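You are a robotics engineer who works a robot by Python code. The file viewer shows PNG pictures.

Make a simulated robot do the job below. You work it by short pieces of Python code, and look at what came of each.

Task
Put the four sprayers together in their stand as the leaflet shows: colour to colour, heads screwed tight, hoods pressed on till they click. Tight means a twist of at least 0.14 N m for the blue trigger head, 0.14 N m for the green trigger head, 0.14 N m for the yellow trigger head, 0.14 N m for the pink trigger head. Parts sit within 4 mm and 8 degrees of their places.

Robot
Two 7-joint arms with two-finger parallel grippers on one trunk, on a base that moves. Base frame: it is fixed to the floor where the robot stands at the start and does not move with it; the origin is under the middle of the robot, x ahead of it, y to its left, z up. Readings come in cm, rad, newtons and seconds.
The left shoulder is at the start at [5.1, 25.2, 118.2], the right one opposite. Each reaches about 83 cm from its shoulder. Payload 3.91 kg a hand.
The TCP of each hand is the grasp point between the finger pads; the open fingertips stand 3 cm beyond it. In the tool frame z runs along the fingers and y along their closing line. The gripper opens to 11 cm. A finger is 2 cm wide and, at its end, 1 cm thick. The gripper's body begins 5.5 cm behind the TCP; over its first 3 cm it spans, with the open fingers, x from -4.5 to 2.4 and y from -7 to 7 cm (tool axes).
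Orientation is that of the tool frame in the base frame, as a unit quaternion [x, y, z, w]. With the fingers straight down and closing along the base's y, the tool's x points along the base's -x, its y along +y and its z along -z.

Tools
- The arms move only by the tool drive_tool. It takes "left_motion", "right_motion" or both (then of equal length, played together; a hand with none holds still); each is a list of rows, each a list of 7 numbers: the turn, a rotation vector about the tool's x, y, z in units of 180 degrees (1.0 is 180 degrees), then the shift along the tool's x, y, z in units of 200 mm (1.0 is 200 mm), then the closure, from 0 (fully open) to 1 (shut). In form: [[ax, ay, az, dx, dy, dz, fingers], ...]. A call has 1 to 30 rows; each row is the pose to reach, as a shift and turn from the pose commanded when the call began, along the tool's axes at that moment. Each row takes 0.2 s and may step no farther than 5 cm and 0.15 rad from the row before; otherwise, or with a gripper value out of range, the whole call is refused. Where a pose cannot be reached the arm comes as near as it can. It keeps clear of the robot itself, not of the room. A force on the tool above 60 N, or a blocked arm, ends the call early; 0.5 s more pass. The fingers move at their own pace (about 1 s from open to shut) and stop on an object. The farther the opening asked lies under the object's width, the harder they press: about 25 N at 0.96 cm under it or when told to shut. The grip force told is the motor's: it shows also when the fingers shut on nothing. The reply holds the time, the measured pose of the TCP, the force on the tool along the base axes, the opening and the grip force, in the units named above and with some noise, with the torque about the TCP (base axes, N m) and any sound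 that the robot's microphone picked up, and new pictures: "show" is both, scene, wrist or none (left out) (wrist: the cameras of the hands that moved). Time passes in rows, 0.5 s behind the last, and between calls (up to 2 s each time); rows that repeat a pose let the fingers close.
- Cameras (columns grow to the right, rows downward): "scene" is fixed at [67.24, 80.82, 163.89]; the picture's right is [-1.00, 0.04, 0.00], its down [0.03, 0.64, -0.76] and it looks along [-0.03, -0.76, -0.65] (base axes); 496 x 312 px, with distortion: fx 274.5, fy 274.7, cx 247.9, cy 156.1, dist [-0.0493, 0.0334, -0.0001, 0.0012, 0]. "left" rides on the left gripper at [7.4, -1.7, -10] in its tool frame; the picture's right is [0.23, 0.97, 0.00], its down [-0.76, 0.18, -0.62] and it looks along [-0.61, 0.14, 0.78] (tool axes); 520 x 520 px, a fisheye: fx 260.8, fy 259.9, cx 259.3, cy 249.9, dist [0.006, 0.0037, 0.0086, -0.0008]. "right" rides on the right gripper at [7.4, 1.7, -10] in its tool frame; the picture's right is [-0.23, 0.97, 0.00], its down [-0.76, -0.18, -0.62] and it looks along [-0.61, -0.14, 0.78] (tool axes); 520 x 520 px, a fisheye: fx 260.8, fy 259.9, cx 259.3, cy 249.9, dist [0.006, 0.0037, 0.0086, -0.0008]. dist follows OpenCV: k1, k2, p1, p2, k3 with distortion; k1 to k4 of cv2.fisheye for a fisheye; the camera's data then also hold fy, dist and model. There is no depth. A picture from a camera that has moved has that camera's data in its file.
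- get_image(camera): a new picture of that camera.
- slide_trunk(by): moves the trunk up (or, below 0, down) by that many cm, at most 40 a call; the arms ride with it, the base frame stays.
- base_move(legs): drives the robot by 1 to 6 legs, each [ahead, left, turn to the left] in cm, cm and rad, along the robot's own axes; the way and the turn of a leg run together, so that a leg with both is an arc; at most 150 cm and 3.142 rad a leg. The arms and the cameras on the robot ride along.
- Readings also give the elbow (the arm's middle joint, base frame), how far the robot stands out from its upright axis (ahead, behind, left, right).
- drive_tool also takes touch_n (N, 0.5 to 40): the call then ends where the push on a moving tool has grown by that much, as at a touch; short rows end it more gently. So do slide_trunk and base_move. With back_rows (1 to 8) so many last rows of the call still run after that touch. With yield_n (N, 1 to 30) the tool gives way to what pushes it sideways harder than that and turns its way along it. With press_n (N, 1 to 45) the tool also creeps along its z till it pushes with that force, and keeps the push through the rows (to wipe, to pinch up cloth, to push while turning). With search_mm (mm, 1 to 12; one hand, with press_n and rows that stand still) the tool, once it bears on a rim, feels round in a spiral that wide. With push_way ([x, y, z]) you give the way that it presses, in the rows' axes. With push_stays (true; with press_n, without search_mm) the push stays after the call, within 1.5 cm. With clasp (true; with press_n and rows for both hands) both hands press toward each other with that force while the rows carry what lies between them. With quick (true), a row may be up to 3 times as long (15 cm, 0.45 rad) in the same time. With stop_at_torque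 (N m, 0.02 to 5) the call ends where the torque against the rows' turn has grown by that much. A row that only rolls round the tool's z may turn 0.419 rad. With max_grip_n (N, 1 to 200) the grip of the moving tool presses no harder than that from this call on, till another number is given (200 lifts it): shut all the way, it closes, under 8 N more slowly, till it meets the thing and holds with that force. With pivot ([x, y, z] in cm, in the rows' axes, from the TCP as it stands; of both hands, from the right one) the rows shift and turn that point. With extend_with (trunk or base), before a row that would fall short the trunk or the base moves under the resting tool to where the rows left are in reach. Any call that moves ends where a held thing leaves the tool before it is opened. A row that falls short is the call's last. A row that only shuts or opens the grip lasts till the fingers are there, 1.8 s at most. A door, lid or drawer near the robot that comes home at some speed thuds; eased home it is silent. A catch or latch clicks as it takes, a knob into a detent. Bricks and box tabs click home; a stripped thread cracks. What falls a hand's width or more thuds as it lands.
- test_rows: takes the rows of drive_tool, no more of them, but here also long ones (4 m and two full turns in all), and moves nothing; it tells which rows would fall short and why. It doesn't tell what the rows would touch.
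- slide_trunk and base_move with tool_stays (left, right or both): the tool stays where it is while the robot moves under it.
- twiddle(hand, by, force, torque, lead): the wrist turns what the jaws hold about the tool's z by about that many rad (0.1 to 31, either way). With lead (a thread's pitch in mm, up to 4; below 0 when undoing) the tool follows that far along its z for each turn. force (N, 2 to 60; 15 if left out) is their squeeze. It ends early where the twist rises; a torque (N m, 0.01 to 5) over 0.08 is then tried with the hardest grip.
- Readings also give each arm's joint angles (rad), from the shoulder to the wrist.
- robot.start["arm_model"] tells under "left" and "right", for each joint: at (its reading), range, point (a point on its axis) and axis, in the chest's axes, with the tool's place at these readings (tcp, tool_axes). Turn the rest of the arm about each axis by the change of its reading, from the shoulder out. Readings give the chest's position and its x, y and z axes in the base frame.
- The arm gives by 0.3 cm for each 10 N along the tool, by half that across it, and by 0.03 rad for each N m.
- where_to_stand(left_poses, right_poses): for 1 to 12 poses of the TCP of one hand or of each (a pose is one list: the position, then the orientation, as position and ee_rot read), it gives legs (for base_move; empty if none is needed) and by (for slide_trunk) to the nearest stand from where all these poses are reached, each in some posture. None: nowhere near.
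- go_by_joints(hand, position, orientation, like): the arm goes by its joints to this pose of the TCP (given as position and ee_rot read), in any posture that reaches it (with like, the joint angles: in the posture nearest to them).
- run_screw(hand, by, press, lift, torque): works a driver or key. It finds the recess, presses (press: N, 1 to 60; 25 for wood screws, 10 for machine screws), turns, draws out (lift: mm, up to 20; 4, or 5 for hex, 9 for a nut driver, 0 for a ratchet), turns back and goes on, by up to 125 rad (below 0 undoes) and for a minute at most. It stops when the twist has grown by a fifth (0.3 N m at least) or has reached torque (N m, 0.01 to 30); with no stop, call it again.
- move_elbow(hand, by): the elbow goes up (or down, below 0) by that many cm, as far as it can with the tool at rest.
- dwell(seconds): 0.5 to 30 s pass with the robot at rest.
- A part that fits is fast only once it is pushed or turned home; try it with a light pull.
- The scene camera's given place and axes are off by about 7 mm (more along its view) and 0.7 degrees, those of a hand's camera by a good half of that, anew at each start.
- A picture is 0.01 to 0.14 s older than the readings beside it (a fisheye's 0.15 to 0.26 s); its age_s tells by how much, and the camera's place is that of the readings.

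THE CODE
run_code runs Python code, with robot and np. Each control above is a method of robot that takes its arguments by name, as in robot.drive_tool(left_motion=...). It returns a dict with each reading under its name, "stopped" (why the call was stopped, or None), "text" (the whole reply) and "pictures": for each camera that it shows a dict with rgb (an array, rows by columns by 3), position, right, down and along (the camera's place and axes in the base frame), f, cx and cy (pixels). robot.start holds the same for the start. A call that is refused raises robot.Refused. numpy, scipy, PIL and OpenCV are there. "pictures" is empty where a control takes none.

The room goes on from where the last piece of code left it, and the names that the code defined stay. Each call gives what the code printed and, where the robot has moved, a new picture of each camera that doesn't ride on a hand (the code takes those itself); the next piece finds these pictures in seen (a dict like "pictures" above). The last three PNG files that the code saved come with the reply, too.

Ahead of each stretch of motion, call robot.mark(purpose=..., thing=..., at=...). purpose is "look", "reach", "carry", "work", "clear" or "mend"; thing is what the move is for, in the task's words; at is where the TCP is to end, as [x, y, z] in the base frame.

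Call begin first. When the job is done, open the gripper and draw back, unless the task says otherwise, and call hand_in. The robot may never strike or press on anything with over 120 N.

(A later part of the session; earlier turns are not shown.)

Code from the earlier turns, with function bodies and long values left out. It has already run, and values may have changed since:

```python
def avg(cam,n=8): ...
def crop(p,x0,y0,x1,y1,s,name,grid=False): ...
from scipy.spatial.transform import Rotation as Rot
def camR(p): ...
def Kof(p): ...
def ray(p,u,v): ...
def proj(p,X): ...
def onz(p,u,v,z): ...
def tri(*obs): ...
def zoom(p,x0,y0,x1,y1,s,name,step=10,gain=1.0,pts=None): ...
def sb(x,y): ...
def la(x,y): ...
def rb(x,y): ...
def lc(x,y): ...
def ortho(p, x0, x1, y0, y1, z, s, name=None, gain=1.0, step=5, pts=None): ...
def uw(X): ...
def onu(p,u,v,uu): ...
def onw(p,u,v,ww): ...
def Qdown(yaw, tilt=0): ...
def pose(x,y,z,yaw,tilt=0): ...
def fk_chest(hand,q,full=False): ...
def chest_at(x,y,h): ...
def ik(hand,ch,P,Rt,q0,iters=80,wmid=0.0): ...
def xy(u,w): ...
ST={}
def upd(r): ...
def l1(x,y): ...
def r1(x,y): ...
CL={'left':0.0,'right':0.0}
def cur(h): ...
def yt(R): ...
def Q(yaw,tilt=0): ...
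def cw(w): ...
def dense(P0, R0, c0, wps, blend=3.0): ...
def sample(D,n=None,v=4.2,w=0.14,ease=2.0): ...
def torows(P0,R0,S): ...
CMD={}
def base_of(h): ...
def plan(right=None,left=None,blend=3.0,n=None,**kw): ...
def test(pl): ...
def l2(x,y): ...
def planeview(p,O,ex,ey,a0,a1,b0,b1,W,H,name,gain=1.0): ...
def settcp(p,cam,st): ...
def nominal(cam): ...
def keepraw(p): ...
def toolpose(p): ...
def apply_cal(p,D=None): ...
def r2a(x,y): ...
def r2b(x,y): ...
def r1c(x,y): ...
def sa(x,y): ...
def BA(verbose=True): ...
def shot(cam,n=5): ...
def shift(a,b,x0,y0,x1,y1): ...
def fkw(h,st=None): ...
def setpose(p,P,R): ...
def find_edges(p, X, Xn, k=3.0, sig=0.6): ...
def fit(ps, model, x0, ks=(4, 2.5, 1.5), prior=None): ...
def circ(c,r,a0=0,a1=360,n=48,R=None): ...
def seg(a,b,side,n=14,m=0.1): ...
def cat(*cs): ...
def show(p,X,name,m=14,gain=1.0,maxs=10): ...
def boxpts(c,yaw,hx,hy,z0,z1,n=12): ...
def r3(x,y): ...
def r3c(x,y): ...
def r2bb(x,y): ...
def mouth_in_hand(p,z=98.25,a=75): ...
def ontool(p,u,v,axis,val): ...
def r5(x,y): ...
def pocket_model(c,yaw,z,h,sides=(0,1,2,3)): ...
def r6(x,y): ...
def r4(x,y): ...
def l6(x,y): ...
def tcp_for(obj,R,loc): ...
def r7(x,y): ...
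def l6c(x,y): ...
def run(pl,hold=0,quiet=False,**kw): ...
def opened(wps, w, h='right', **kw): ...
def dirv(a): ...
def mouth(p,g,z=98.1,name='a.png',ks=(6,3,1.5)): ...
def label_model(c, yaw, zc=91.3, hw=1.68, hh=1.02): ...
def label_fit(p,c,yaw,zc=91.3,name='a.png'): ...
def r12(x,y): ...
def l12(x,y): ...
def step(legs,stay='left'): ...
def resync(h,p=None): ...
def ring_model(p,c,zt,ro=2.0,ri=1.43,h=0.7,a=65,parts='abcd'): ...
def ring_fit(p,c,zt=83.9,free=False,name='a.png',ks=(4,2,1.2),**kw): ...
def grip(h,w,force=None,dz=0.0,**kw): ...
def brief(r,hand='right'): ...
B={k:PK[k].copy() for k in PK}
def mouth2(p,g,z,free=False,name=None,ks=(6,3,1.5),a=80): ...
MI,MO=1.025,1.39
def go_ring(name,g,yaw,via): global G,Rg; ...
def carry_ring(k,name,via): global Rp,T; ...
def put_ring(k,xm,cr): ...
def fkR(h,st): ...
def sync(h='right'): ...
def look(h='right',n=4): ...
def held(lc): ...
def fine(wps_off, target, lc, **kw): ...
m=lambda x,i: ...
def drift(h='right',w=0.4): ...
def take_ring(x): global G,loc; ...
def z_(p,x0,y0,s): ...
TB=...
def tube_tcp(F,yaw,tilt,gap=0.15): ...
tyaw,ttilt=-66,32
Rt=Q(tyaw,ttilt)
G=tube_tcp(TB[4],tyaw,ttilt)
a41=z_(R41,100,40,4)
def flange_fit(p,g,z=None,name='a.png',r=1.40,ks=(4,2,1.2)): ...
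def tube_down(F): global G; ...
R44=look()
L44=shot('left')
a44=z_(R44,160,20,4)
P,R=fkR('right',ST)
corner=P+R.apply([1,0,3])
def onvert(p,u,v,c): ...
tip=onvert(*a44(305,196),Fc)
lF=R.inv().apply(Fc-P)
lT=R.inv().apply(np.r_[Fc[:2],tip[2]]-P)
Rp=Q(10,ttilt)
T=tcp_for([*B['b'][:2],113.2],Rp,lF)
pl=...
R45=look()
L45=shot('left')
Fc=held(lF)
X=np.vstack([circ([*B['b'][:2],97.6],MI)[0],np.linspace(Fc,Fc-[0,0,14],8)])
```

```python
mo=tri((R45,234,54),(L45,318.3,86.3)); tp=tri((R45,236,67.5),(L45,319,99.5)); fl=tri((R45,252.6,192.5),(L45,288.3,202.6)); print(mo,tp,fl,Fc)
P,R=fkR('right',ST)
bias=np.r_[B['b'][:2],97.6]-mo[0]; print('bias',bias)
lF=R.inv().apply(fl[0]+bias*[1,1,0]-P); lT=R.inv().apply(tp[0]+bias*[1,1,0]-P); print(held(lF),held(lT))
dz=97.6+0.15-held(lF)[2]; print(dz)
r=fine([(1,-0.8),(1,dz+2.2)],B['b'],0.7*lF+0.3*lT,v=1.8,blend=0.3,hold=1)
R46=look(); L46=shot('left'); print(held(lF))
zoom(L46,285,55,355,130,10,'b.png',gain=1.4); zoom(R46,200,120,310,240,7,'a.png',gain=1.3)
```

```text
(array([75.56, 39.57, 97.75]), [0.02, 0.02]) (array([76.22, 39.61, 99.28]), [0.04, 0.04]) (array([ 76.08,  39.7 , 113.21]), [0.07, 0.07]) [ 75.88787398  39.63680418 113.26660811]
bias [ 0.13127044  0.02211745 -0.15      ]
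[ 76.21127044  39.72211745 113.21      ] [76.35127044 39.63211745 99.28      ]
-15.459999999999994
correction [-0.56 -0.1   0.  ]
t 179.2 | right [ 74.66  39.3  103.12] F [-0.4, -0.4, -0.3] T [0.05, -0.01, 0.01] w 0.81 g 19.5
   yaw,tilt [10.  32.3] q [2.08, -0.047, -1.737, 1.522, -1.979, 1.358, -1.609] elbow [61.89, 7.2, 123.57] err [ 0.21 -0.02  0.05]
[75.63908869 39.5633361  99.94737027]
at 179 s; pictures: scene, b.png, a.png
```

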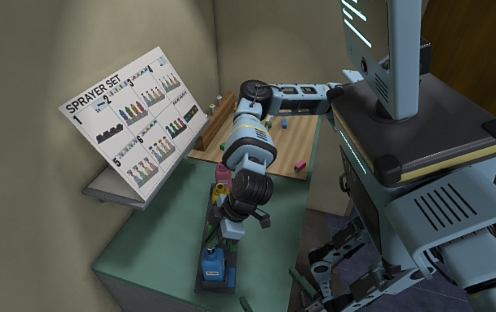

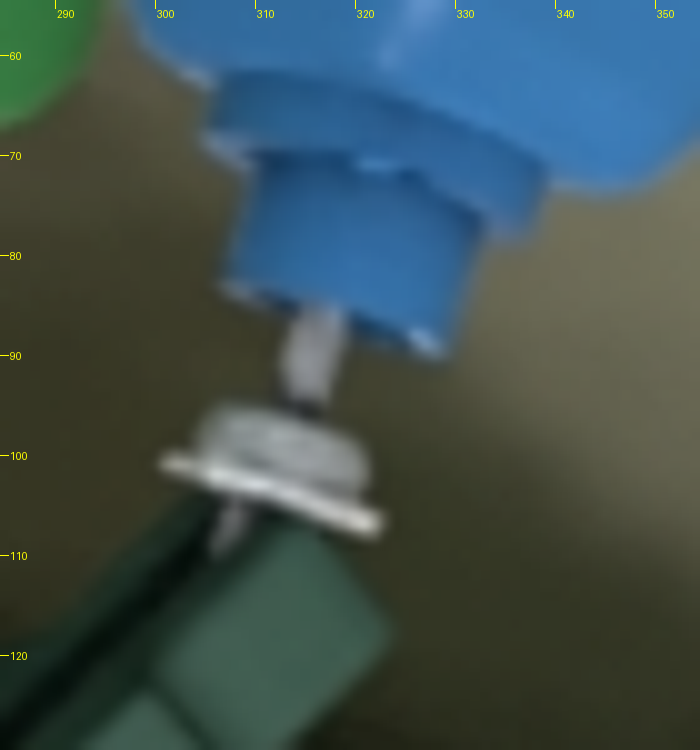

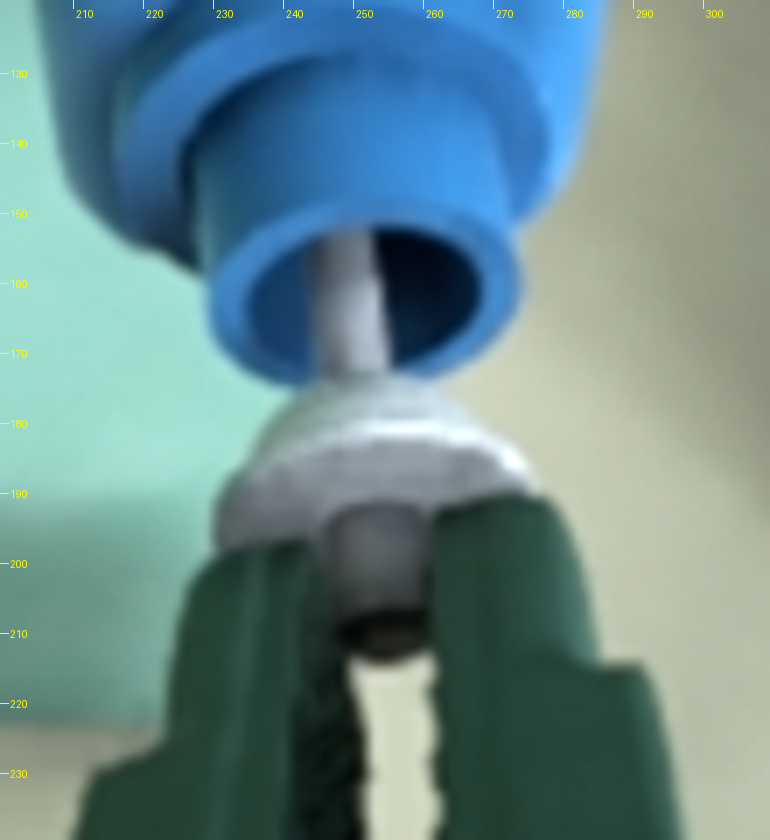

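```python
xm,e,X=mouth2(R46,B['b'],97.6,a=40); um=proj(R46,[*xm,97.6])[0]
mo=tri((R46,*um),(L46,318.1,86.5)); fl=tri((R46,252.6,192.5),(L46,311.7,103.6)); print(mo,fl,held(lF))
P,R=fkR('right',ST); lF=R.inv().apply(fl[0]-P)
r=fine([(0.9,-0.6),(0.9,-2.9)],mo[0],lF,v=0.3,ease=1,blend=0.1,touch_n=5)
R47=look(); L47=shot('left'); print(held(lF),mo[0])
zoom(L47,285,55,355,130,10,'b.png',gain=1.4); zoom(R47,200,120,310,240,7,'a.png',gain=1.3)
```

```text
mouth [75.683 39.649] 0.27
(array([75.46, 39.64, 97.78]), [0.0, 0.0]) (array([ 75.35,  39.5 , 100.01]), [0.03, 0.03]) [75.63908869 39.5633361  99.94737027]
correction [0.11 0.14 0.  ]
t 181.8 | right [ 74.65  39.47 101.06] F [-0.1, 0.1, -0.1] T [0.0, 0.0, -0.01] w 0.81 g 19.4
   >> stopped in row 11 (right hand): the force on the tool changed by as much as was asked; the commanded pose now lies on the row's line, as far along as the tool got
   yaw,tilt [10.  32.3] q [2.049, -0.059, -1.765, 1.511, -2.011, 1.335, -1.592] elbow [62.49, 7.45, 122.56] err [0.1  0.03 0.89]
   cmd now [ 74.55  39.44 101.04] [10. 32.]
[75.367558   39.7310709  97.96713627] [75.46 39.64 97.78]
at 182 s; pictures: scene, b.png, a.png
```

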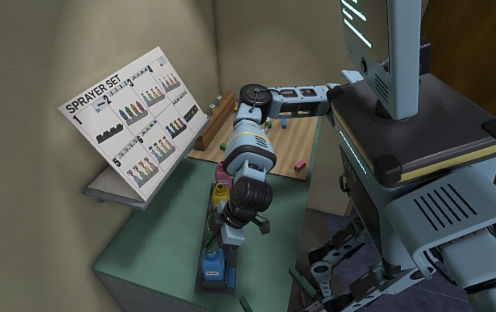

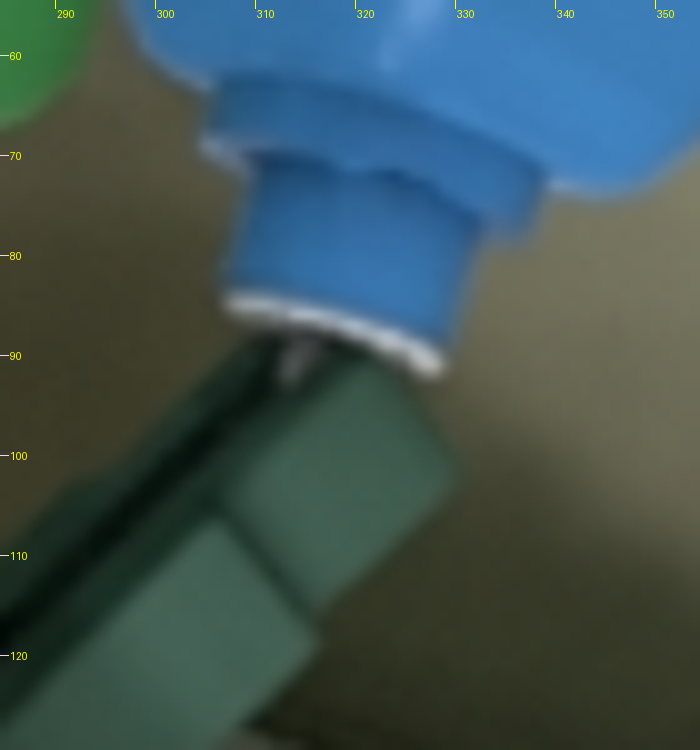

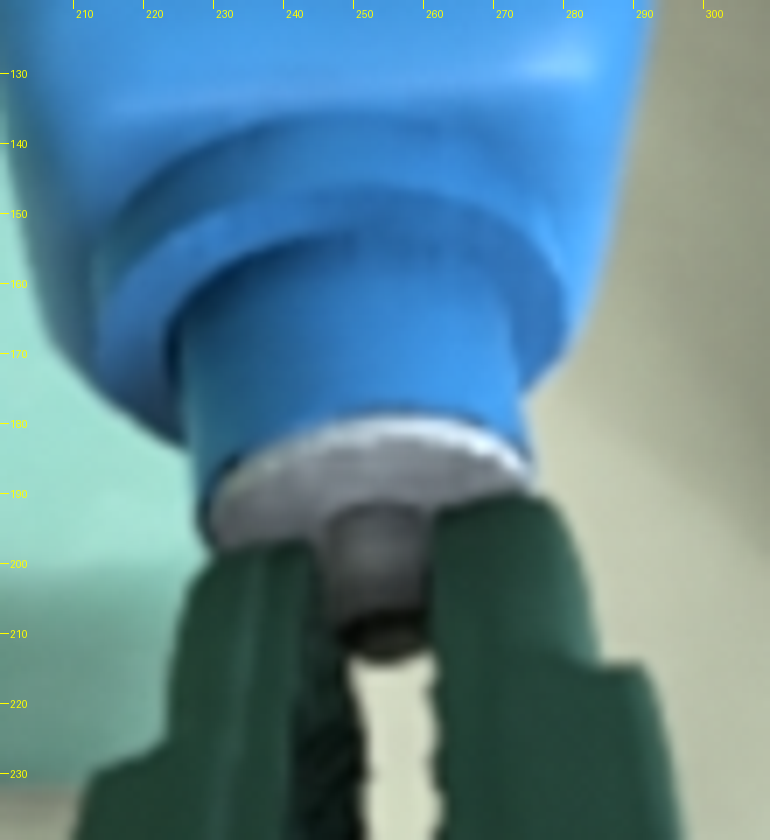

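```python
TB[3]=np.array([76.5,-45.78,97.35])
def go_tube(k,yaw,tilt,via):
    global tyaw,ttilt,Rt,G
    drift(); P0,R0_=CMD['right']; tyaw,ttilt=yaw,tilt; Rt=Q(yaw,tilt); G=tube_tcp(TB[k],yaw,tilt); zt=Rt.apply([0,0,1])
    pl=opened([(P0+[0,0,4],R0_)]+via+[(G-3.5*zt+[0,0,0.5],Rt)],2.2,blend=3,ease=3); t=test(pl)
    if 'every row' not in t['text']: return None
    robot.mark(purpose='reach',thing='dip tube',at=list(G))
    run(pl,hold=2); p=look(); x=flange_fit(p,TB[k],97.35,r=1.32,ks=(6,3,1.5)); return p,x
R48,x=go_tube(3,-60,20,[([67,18,106],Q(-10,28)),([66,-8,106],Q(-35,24)),([70,-34,105],Q(-56,20))])
```

```text
26 rows: every row is in reach
t 187.8 | right [ 75.95 -44.41 104.38] F [0.3, -0.6, 0.2] T [0.0, -0.01, -0.01] w 2.23 g 0.1
   yaw,tilt [-59.7  19.8] q [2.166, 1.3, -1.808, 1.049, -1.768, 1.36, -2.278] elbow [43.1, -29.51, 121.31] err [ 0.28 -0.07 -0.07]
flange [ 76.552 -45.61    1.341] 0.23
at 188 s; pictures: scene, a.png
```

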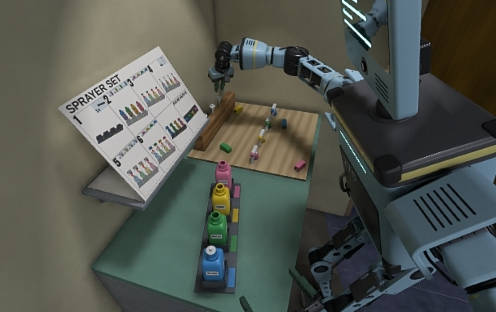

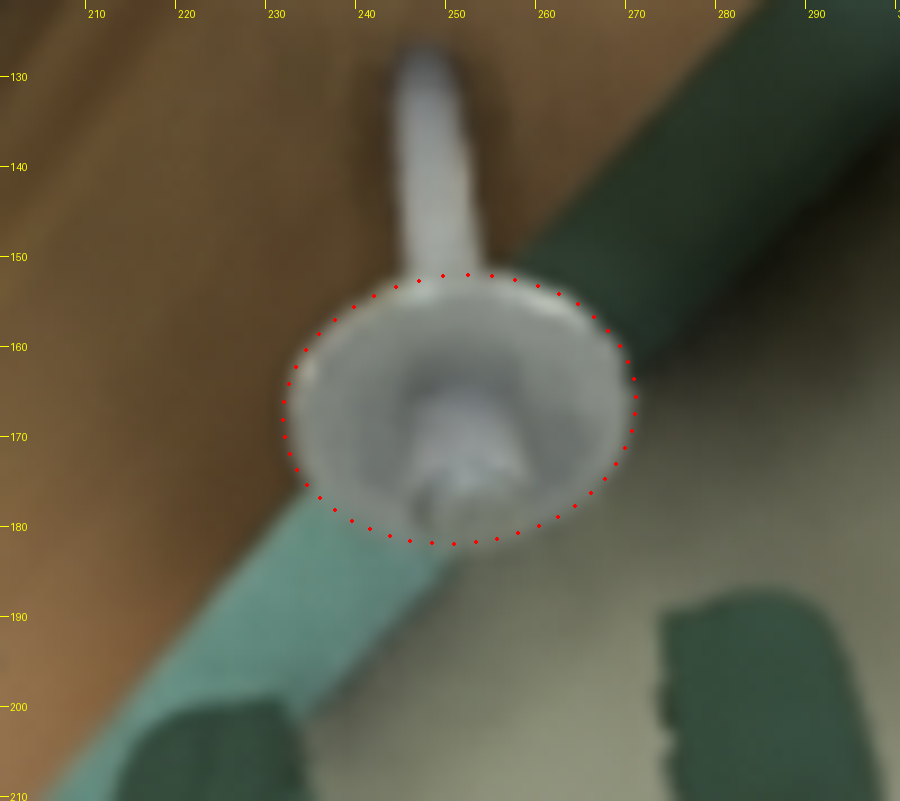

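```python
def take_tube(F):
    global lF
    p,corner,r=tube_down(F)
    if not r['stopped'] or abs(corner[2]-97.35)>0.35: print('CHECK'); zoom(p,190,90,330,260,5,'a.png'); return False
    zoom(p,190,120,330,260,5,'a.png',pts=proj(p,np.vstack([circ([F[0],F[1],corner[2]-.05],1.3)[0],circ([F[0],F[1],corner[2]+.85],.45,n=16)[0]])))
    r=grip('right',None,force=20,dz=0.04)
    P,R=fkR('right',ST); lF=R.inv().apply(np.r_[F[:2],corner[2]-.05]-P); lF[1]=0; print('lF',lF.round(2))
    return 0.7<r['right_width']<0.95
def carry_tube(k,yaw,via):
    global Rp
    P,R=CMD['right']; Rp=Q(yaw,ttilt); T=tcp_for([*B[k][:2],113.0],Rp,lF)
    up=plan(right=[(P+[0,0,10],R)],v=1.8,ease=2)
    robot.mark(purpose='carry',thing='dip tube',at=[T[0],T[1],100.9])
    # one flowing path: slow while the tube is in its hole
    D=dense(P+[0,0,10],R,CL['right'],[(P+[0,0,13],R)]+via+[(T+[0,0,1],Rp),(T,Rp)],2.5); S2=sample(D,ease=2.5); S1=sample(dense(P,R,CL['right'],[(P+[0,0,10],R)]),v=1.7,ease=0.8)
    pl={'right':(np.vstack([S1[0],S2[0]]),Rot.from_quat(np.vstack([S1[1].as_quat(),S2[1].as_quat()])),np.r_[S1[2],S2[2]])}
    if 'every row' not in test(pl)['text']: return None
    run(pl,hold=2); p=look(); l=shot('left'); Fc=held(lF); print(Fc)
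    X=np.vstack([circ([*B[k][:2],97.6],MI)[0],np.linspace(Fc,Fc-[0,0,14],8)])
    show(p,X,'b.png',m=30); show(l,X,'c.png',m=25,gain=1.3)
    return p,l
if take_tube([76.58,-45.68,97.35]): R49,L49=carry_tube('g',-20,[([68,-28,117],Q(-50,20)),([66,0,118],Q(-35,20)),([70,20,118],Q(-20,20))])
```

```text
t 190.7 | right [ 76.47 -45.28 100.63] F [0.8, 0.5, 0.6] T [0.02, -0.03, 0.04] w 1.97 g 0.1
   >> stopped in row 4 (right hand): the force on the tool changed by as much as was asked; the commanded pose now lies on the row's line, as far along as the tool got
   yaw,tilt [-59.9  19.9] q [2.066, 1.267, -1.819, 0.979, -1.737, 1.264, -2.292] elbow [44.1, -29.34, 120.3] err [ 0.12 -0.    0.62]
   cmd now [ 76.35 -45.28 100.71] [-60.  20.]
corner [ 76.37 -45.29  97.29]
t 191.5 | right [ 76.27 -45.32 100.66] F [0.3, -0.6, 0.5] T [0.01, 0.0, 0.0] w 0.82 g 19.4
lF [0.64 0.   3.29]
29 rows: every row is in reach
t 198.5 | right [ 74.71  28.22 116.09] F [0.4, -0.5, 0.0] T [0.02, -0.01, 0.06] w 0.81 g 19.3
   yaw,tilt [-20.   19.7] q [2.311, 0.152, -1.628, 1.51, -1.527, 1.656, -1.405] elbow [60.78, 0.52, 132.06] err [ 0.26  0.11 -0.22]
[ 75.17530053  27.85380682 112.80680693]
at 198 s; pictures: scene, a.png, b.png, c.png
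```

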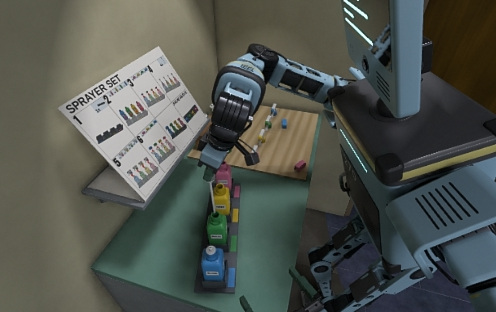

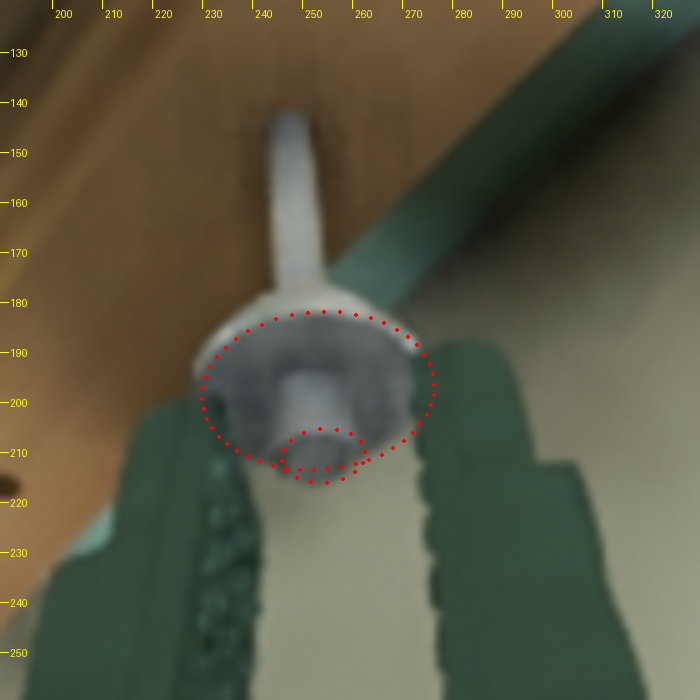

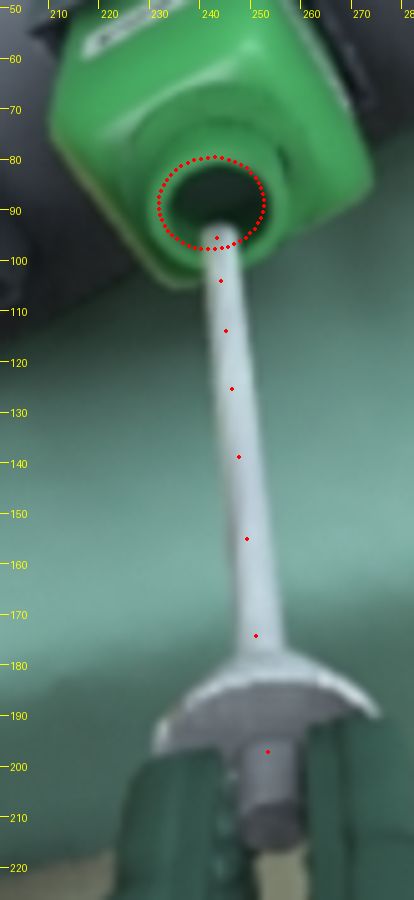

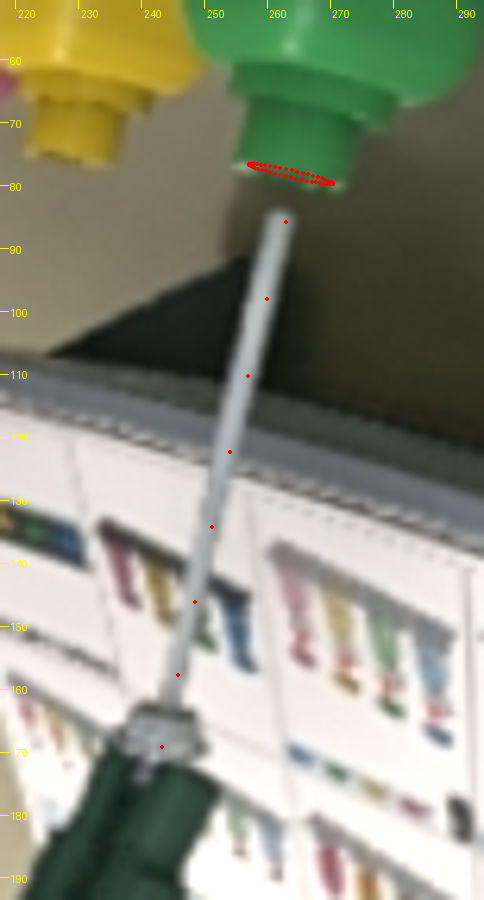

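```python
def lower_tube(k,p):
    xm,e,X=mouth2(p,B[k],97.6,a=40,ks=(3,2,1.5)); tgt=(xm+B[k][:2])/2
    r=fine([(1,-0.7),(1,97.75+2.0-held(lF)[2])],tgt,lF,v=1.8,blend=0.3,hold=1)
    p=look(); l=shot('left'); xm,e,X=mouth2(p,B[k],97.6,a=40,ks=(3,2,1.5)); Fc=held(lF); print('flange',Fc)
    X=np.vstack([circ([*xm,97.6],MI,n=24)[0],circ(Fc,1.3,n=24)[0]]); show(p,X,'a.png',m=14,gain=1.3)
    X=np.array([[*xm,97.6],Fc]); show(l,X,'b.png',m=20,gain=1.4,maxs=14)
    return p,l,xm
R50,L50,xm=lower_tube('g',R49)
```

```text
mouth [75.157 27.977] 0.18
correction [-0.13  0.1   0.  ]
t 200.9 | right [ 74.31  28.21 103.1 ] F [0.9, 1.4, -0.5] T [0.01, -0.01, -0.01] w 0.81 g 19.0
   yaw,tilt [-20.   19.8] q [2.119, 0.155, -1.765, 1.621, -1.716, 1.497, -1.269] elbow [62.63, 0.39, 125.58] err [-0.01  0.   -0.15]
mouth [74.985 27.937] 0.22
flange [74.85179955 27.96359452 99.68514204]
at 201 s; pictures: scene, a.png, b.png
```

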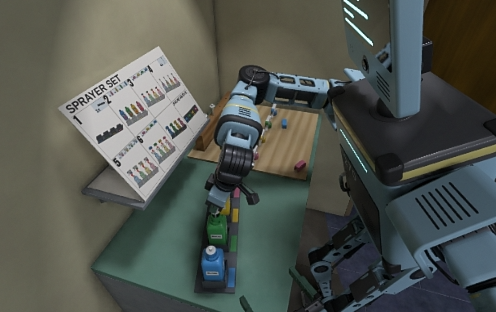

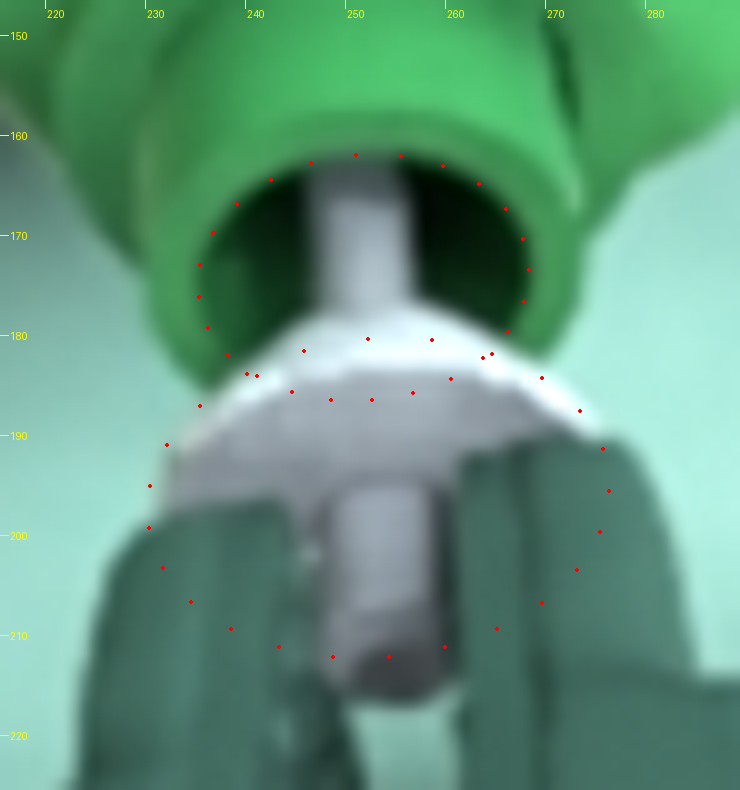

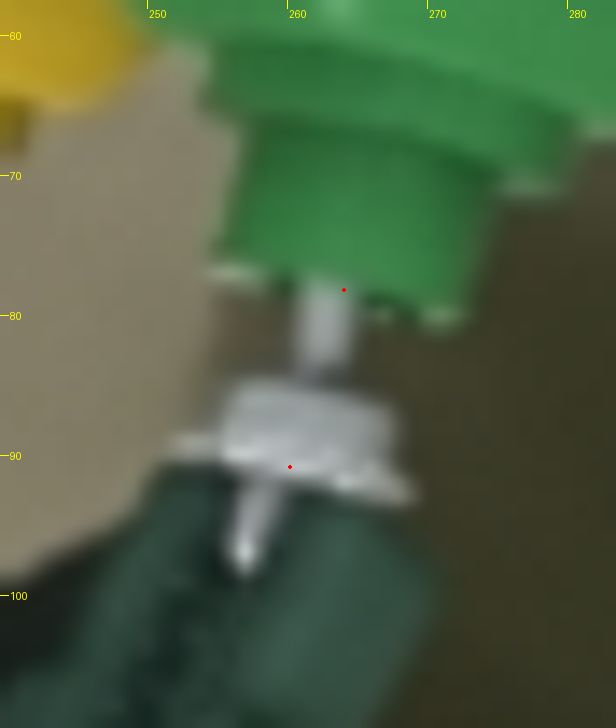

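```python
def seat_tube(xm,share=0.6):
    r=fine([(share,-0.5),(share,-2.7)],xm,lF,v=0.3,ease=1,blend=0.1,touch_n=5); z=held(lF)[2]; print('flange z',z.round(2))
    l=shot('left'); show(l,np.array([[*xm,97.6]]),'c.png',m=22,gain=1.4,maxs=12)
    return abs(z-97.8)<0.25
if seat_tube(xm,0.5):
    R51,x=go_tube(2,-54,10,[([67,10,106],Q(-28,18)),([66,-8,106],Q(-38,15)),([72,-28,105],Q(-50,10))])
```

```text
correction [ 0.13 -0.03  0.  ]
t 203.4 | right [ 74.38  28.13 101.16] F [-0.7, 0.7, 0.8] T [0.01, 0.01, -0.02] w 0.82 g 19.2
   >> stopped in row 10 (right hand): the force on the tool changed by as much as was asked; the commanded pose now lies on the row's line, as far along as the tool got
   yaw,tilt [-20.   19.8] q [2.091, 0.154, -1.785, 1.621, -1.745, 1.477, -1.258] elbow [62.98, 0.31, 124.46] err [-0.01 -0.06  0.61]
   cmd now [ 74.39  28.19 101.32] [-20.  20.]
flange z 97.9
22 rows: every row is in reach
t 208.7 | right [ 78.96 -36.39 104.73] F [0.2, -0.5, -0.4] T [-0.01, 0.01, 0.0] w 2.2 g 0.2
   yaw,tilt [-54.2  10.2] q [2.135, 1.173, -1.794, 1.031, -1.62, 1.477, -2.288] elbow [46.61, -27.86, 122.27] err [-0.07  0.07  0.11]
flange [ 79.637 -37.315   1.349] 0.1
at 209 s; pictures: scene, c.png, a.png
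```

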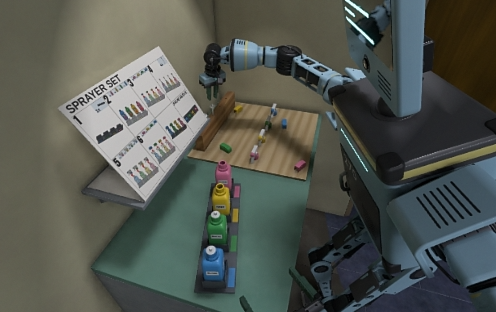

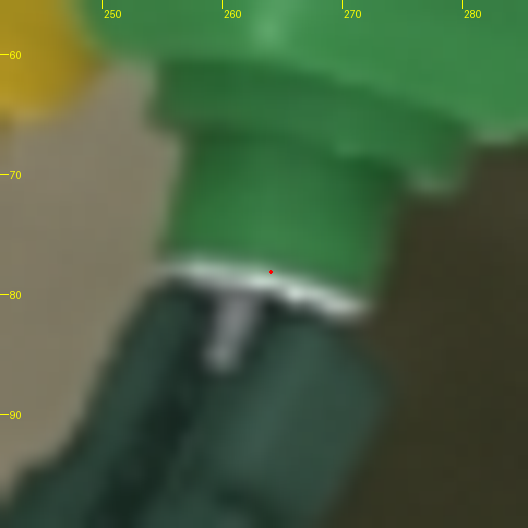

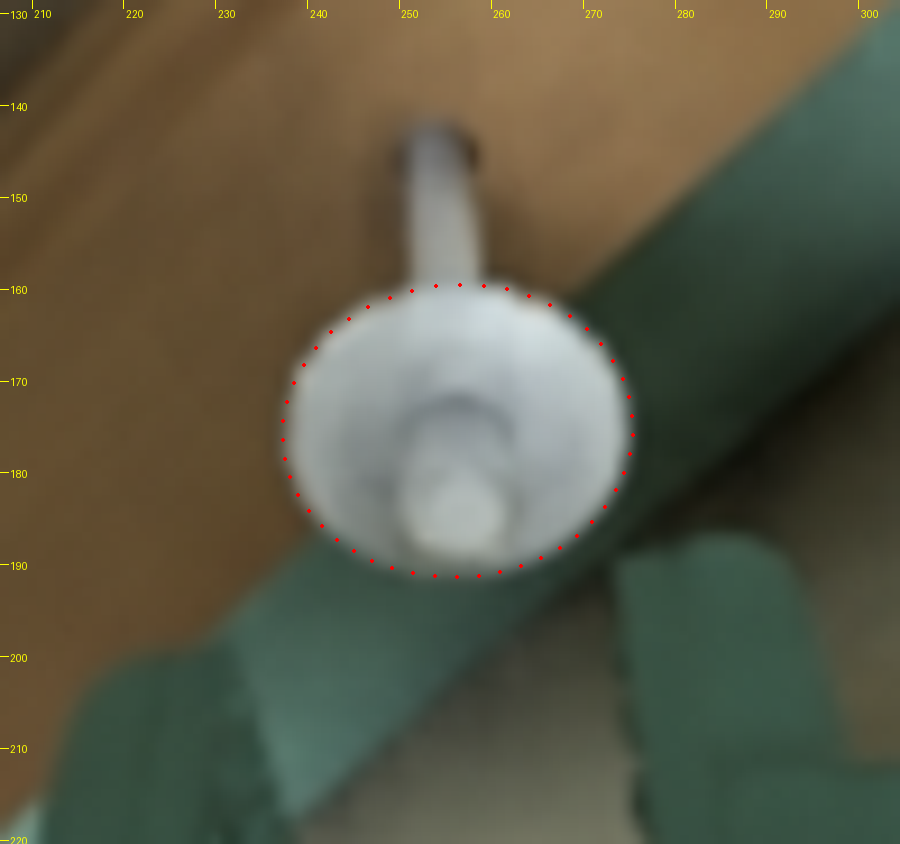

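```python
if take_tube([x[0]+.03,x[1]-.04,97.35]): R52,L52=carry_tube('y',-40,[([70,-22,117],Q(-50,10)),([67,-3,117.5],Q(-45,10)),([70,10,117.5],Q(-40,10))])
```

```text
t 211.7 | right [ 79.48 -37.07 100.61] F [0.7, 0.5, -0.4] T [0.0, -0.01, 0.0] w 1.97 g 0.1
   >> stopped in row 5 (right hand): the force on the tool changed by as much as was asked; the commanded pose now lies on the row's line, as far along as the tool got
   yaw,tilt [-53.7  10. ] q [2.033, 1.145, -1.791, 0.963, -1.593, 1.382, -2.325] elbow [47.51, -27.35, 120.52] err [-0.08  0.13  0.63]
   cmd now [ 79.56 -37.2  100.56] [-54.  10.]
corner [ 79.35 -36.76  97.37]
t 212.8 | right [ 79.54 -37.13 100.64] F [-0.4, 0.2, -1.3] T [-0.02, 0.0, -0.02] w 0.76 g 20.5
lF [0.26 0.   3.16]
25 rows: every row is in reach
t 218.4 | right [ 73.7   16.79 116.13] F [-0.4, 0.5, -0.3] T [-0.06, 0.02, -0.01] w 0.76 g 20.8
   yaw,tilt [-40.2  10.1] q [2.325, 0.45, -1.642, 1.665, -1.365, 1.712, -1.192] elbow [59.07, -9.31, 131.45] err [-0.09  0.04 -0.03]
[ 73.78253569  16.60042567 113.0163031 ]
at 218 s; pictures: scene, a.png, b.png, c.png
```

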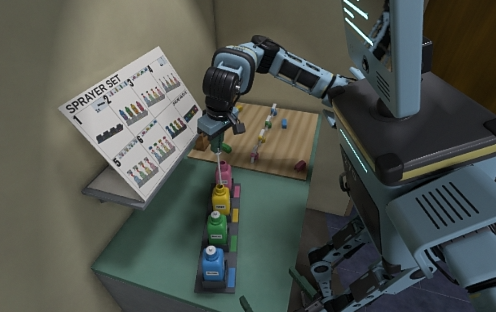

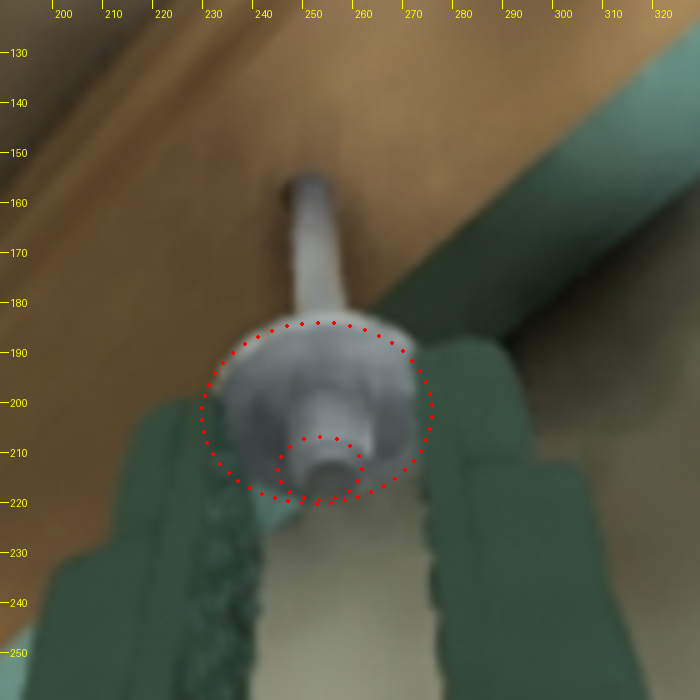

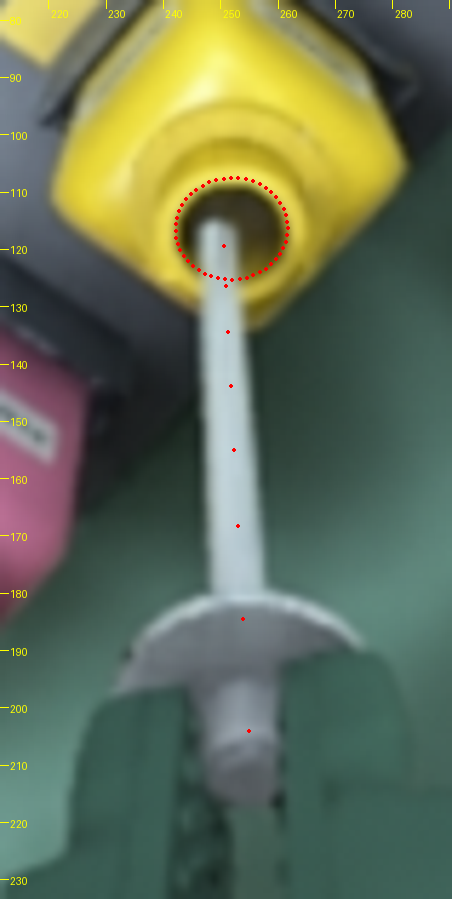

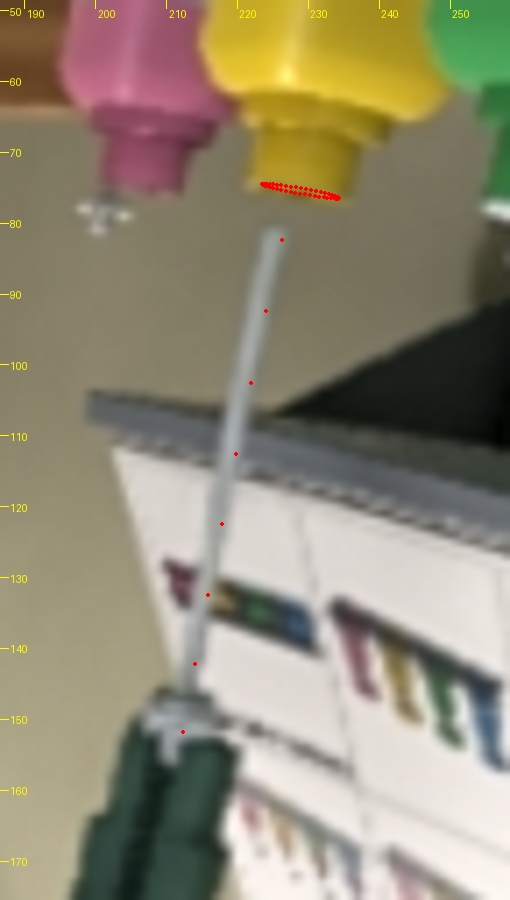

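```python
def refit_flange(p):
    global lF
    c=held(lF); P,R=fkR('right',ST); an=yt(R)[0]+180
    m=lambda x,i:cat(circ([x[0],x[1],c[2]-0.15],1.33,an-70,an+70,30))
    x,e=fit(p,m,c[:2],ks=(4,2,1.2)); l=R.inv().apply(np.r_[x,c[2]]-P); print('lF',lF.round(2),'->',l.round(2),round(e,2))
    if e<0.35 and np.linalg.norm(l-lF)<0.4: lF=l
refit_flange(R52)
R53,L53,xm=lower_tube('y',R52)
```

```text
lF [0.26 0.   3.16] -> [ 0.33 -0.05  3.15] 0.2
mouth [74.094 16.443] 0.17
correction [ 0.35 -0.11  0.  ]
t 220.7 | right [ 74.19  16.52 102.93] F [-0.1, 0.2, -0.9] T [0.02, 0.0, 0.0] w 0.76 g 20.1
   yaw,tilt [-40.2  10.1] q [2.126, 0.469, -1.77, 1.756, -1.569, 1.515, -1.119] elbow [60.68, -9.84, 124.93] err [ 0.04 -0.13  0.03]
mouth [74.148 16.411] 0.18
flange [74.35102531 16.38655198 99.85347808]
at 221 s; pictures: scene, a.png, b.png
```

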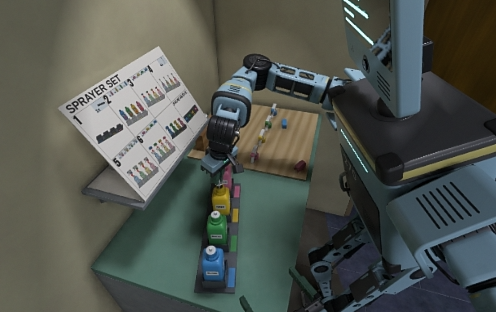

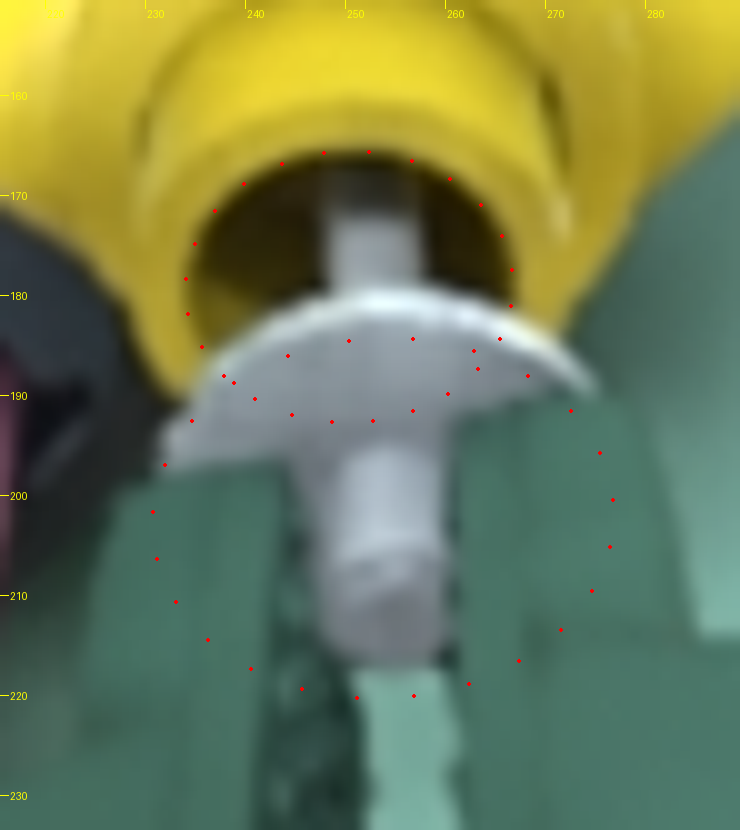

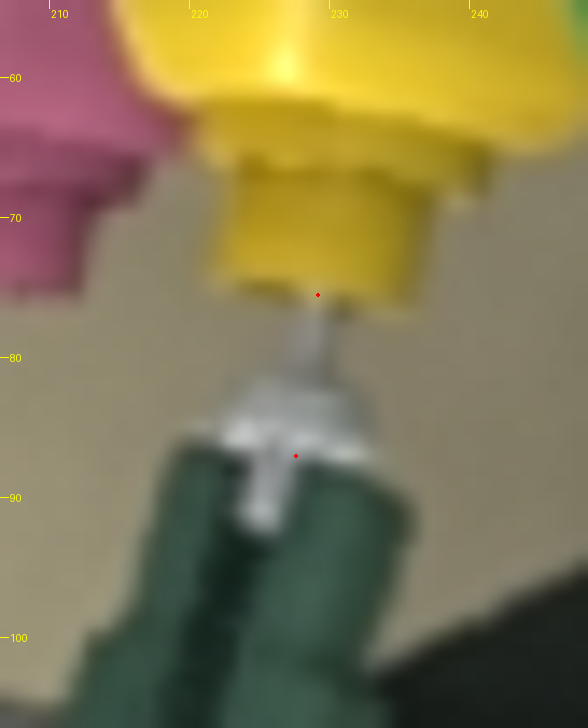

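```python
if seat_tube(xm,0.65):
    R54,x=go_tube(1,-50,5,[([67,3,106],Q(-42,10)),([68,-14,106],Q(-46,8)),([76,-25,105.5],Q(-50,5))])
```

```text
correction [-0.2   0.02  0.  ]
t 223.1 | right [ 73.93  16.6  101.15] F [0.8, 0.0, -0.7] T [-0.02, 0.01, 0.0] w 0.76 g 20.7
   >> stopped in row 9 (right hand): the force on the tool changed by as much as was asked; the commanded pose now lies on the row's line, as far along as the tool got
   yaw,tilt [-40.1  10.2] q [2.119, 0.468, -1.805, 1.77, -1.587, 1.478, -1.1] elbow [61.3, -9.98, 125.1] err [-0.08 -0.06  0.95]
   cmd now [ 74.01  16.66 101.05] [-40.  10.]
flange z 97.91
18 rows: every row is in reach
t 227.4 | right [ 82.16 -27.83 104.74] F [0.0, 0.6, 0.2] T [-0.02, 0.0, 0.02] w 2.17 g 0.0
   yaw,tilt [-49.6   4.9] q [2.15, 1.038, -1.822, 1.051, -1.51, 1.527, -2.225] elbow [50.62, -25.32, 122.92] err [-0.1   0.38  0.13]
flange [ 82.722 -28.467   1.332] 0.12
at 227 s; pictures: scene, c.png, a.png
```

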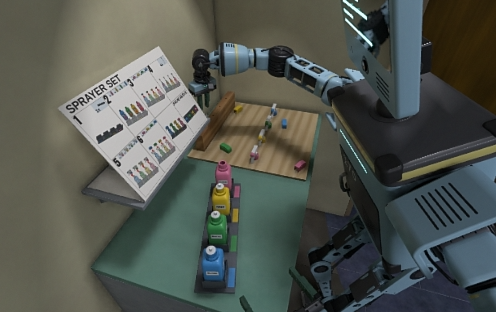

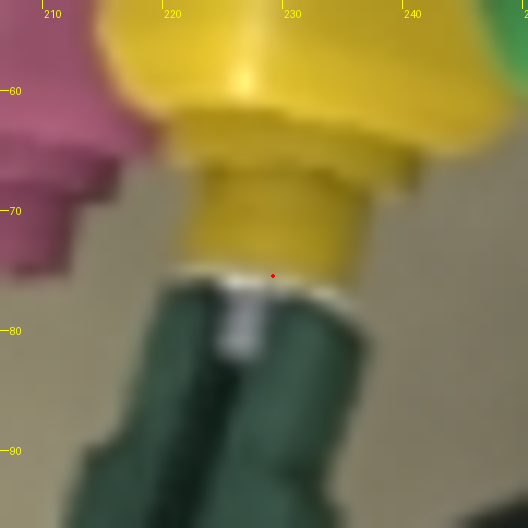

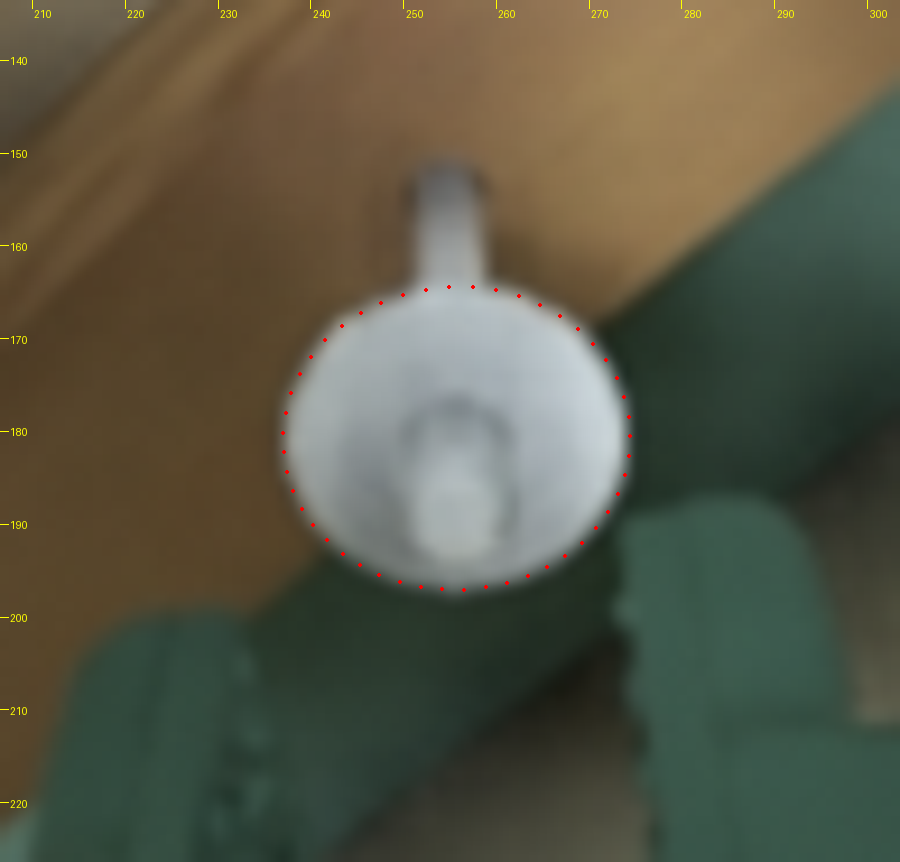

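```python
if take_tube([x[0]+.02,x[1]-.03,97.35]):
    R55,L55=carry_tube('p',-40,[([72,-20,117],Q(-47,5)),([69,-4,117.5],Q(-42,5))])
    refit_flange(R55)
```

```text
t 230.5 | right [ 82.76 -28.32 100.36] F [0.3, 0.5, -0.3] T [0.0, 0.01, -0.02] w 1.96 g 0.0
   >> stopped in row 6 (right hand): the force on the tool changed by as much as was asked; the commanded pose now lies on the row's line, as far along as the tool got
   yaw,tilt [-49.8   4.9] q [2.058, 1.025, -1.82, 1.011, -1.506, 1.442, -2.239] elbow [50.67, -24.81, 121.07] err [0.08 0.11 0.43]
   cmd now [ 82.68 -28.43 100.32] [-50.   5.]
corner [ 82.24 -27.85  97.28]
t 231.7 | right [ 82.75 -28.47 100.55] F [-2.9, -0.7, 2.6] T [-0.05, 0.07, -0.01] w 0.8 g 19.8
lF [0.24 0.   3.22]
20 rows: every row is in reach
t 236.2 | right [ 73.65   4.65 116.32] F [0.0, -1.0, -0.7] T [0.01, 0.0, 0.01] w 0.79 g 19.7
   yaw,tilt [-40.4   5. ] q [2.382, 0.768, -1.705, 1.752, -1.302, 1.714, -1.414] elbow [54.31, -18.83, 130.45] err [ 0.21 -0.16  0.09]
[ 73.60306816   4.65735407 113.07891242]
lF [0.24 0.   3.22] -> [0.08 0.02 3.23] 0.08
at 236 s; pictures: scene, a.png, b.png, c.png
```

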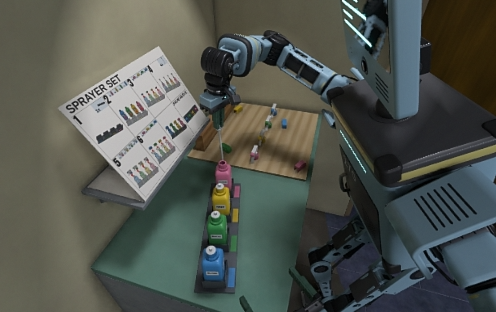

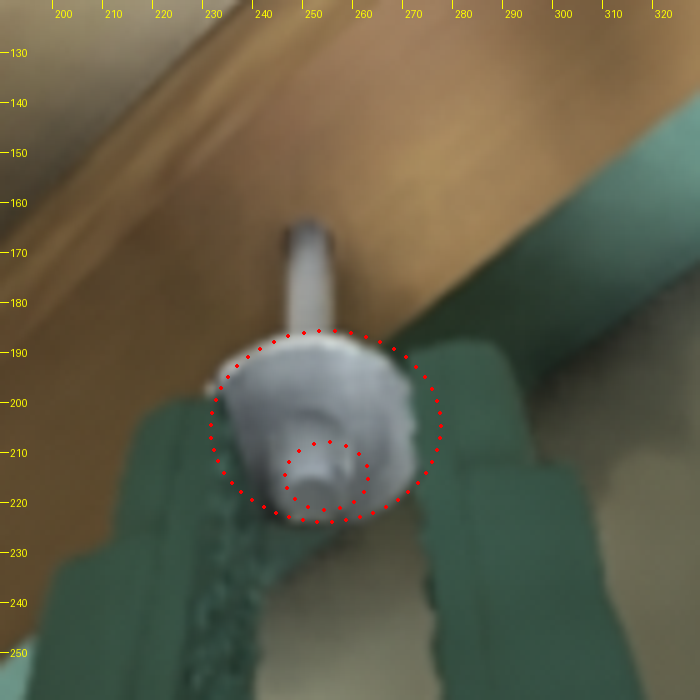

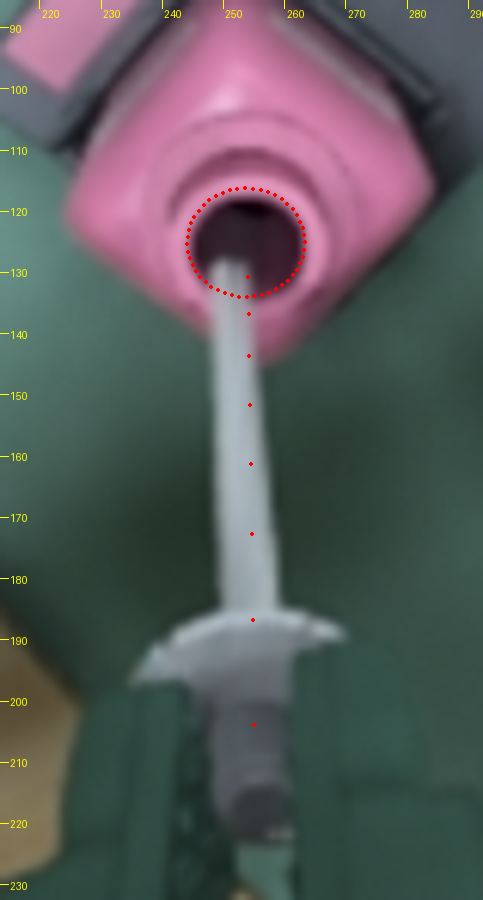

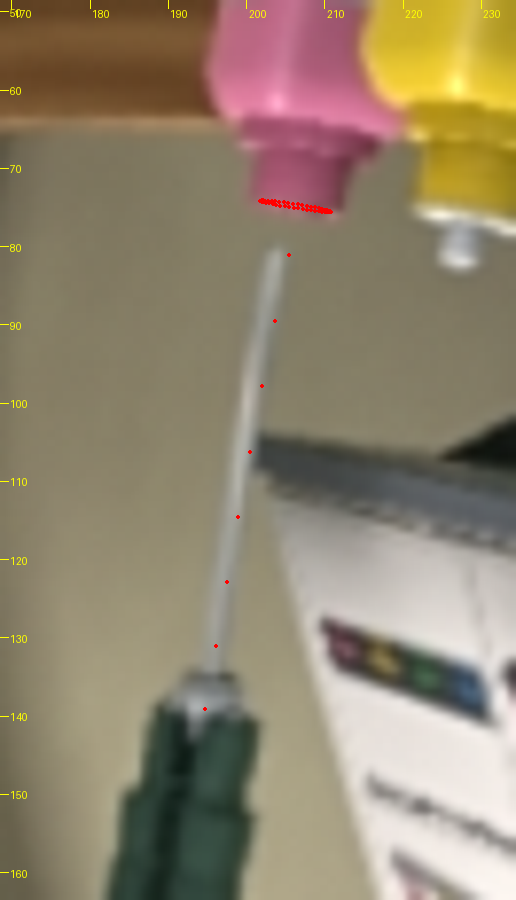

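```python
R56,L56,xm=lower_tube('p',R55)
```

```text
mouth [73.573  4.673] 0.21
correction [-0.22  0.16  0.  ]
t 238.6 | right [ 73.32   4.98 103.1 ] F [-0.3, -0.1, 1.2] T [0.0, -0.01, -0.04] w 0.79 g 19.1
   yaw,tilt [-40.4   5.1] q [2.183, 0.808, -1.812, 1.881, -1.504, 1.492, -1.332] elbow [55.4, -19.91, 124.65] err [0.11 0.   0.2 ]
mouth [73.391  4.691] 0.17
flange [73.41189494  4.72386157 99.80705544]
at 239 s; pictures: scene, a.png, b.png
```

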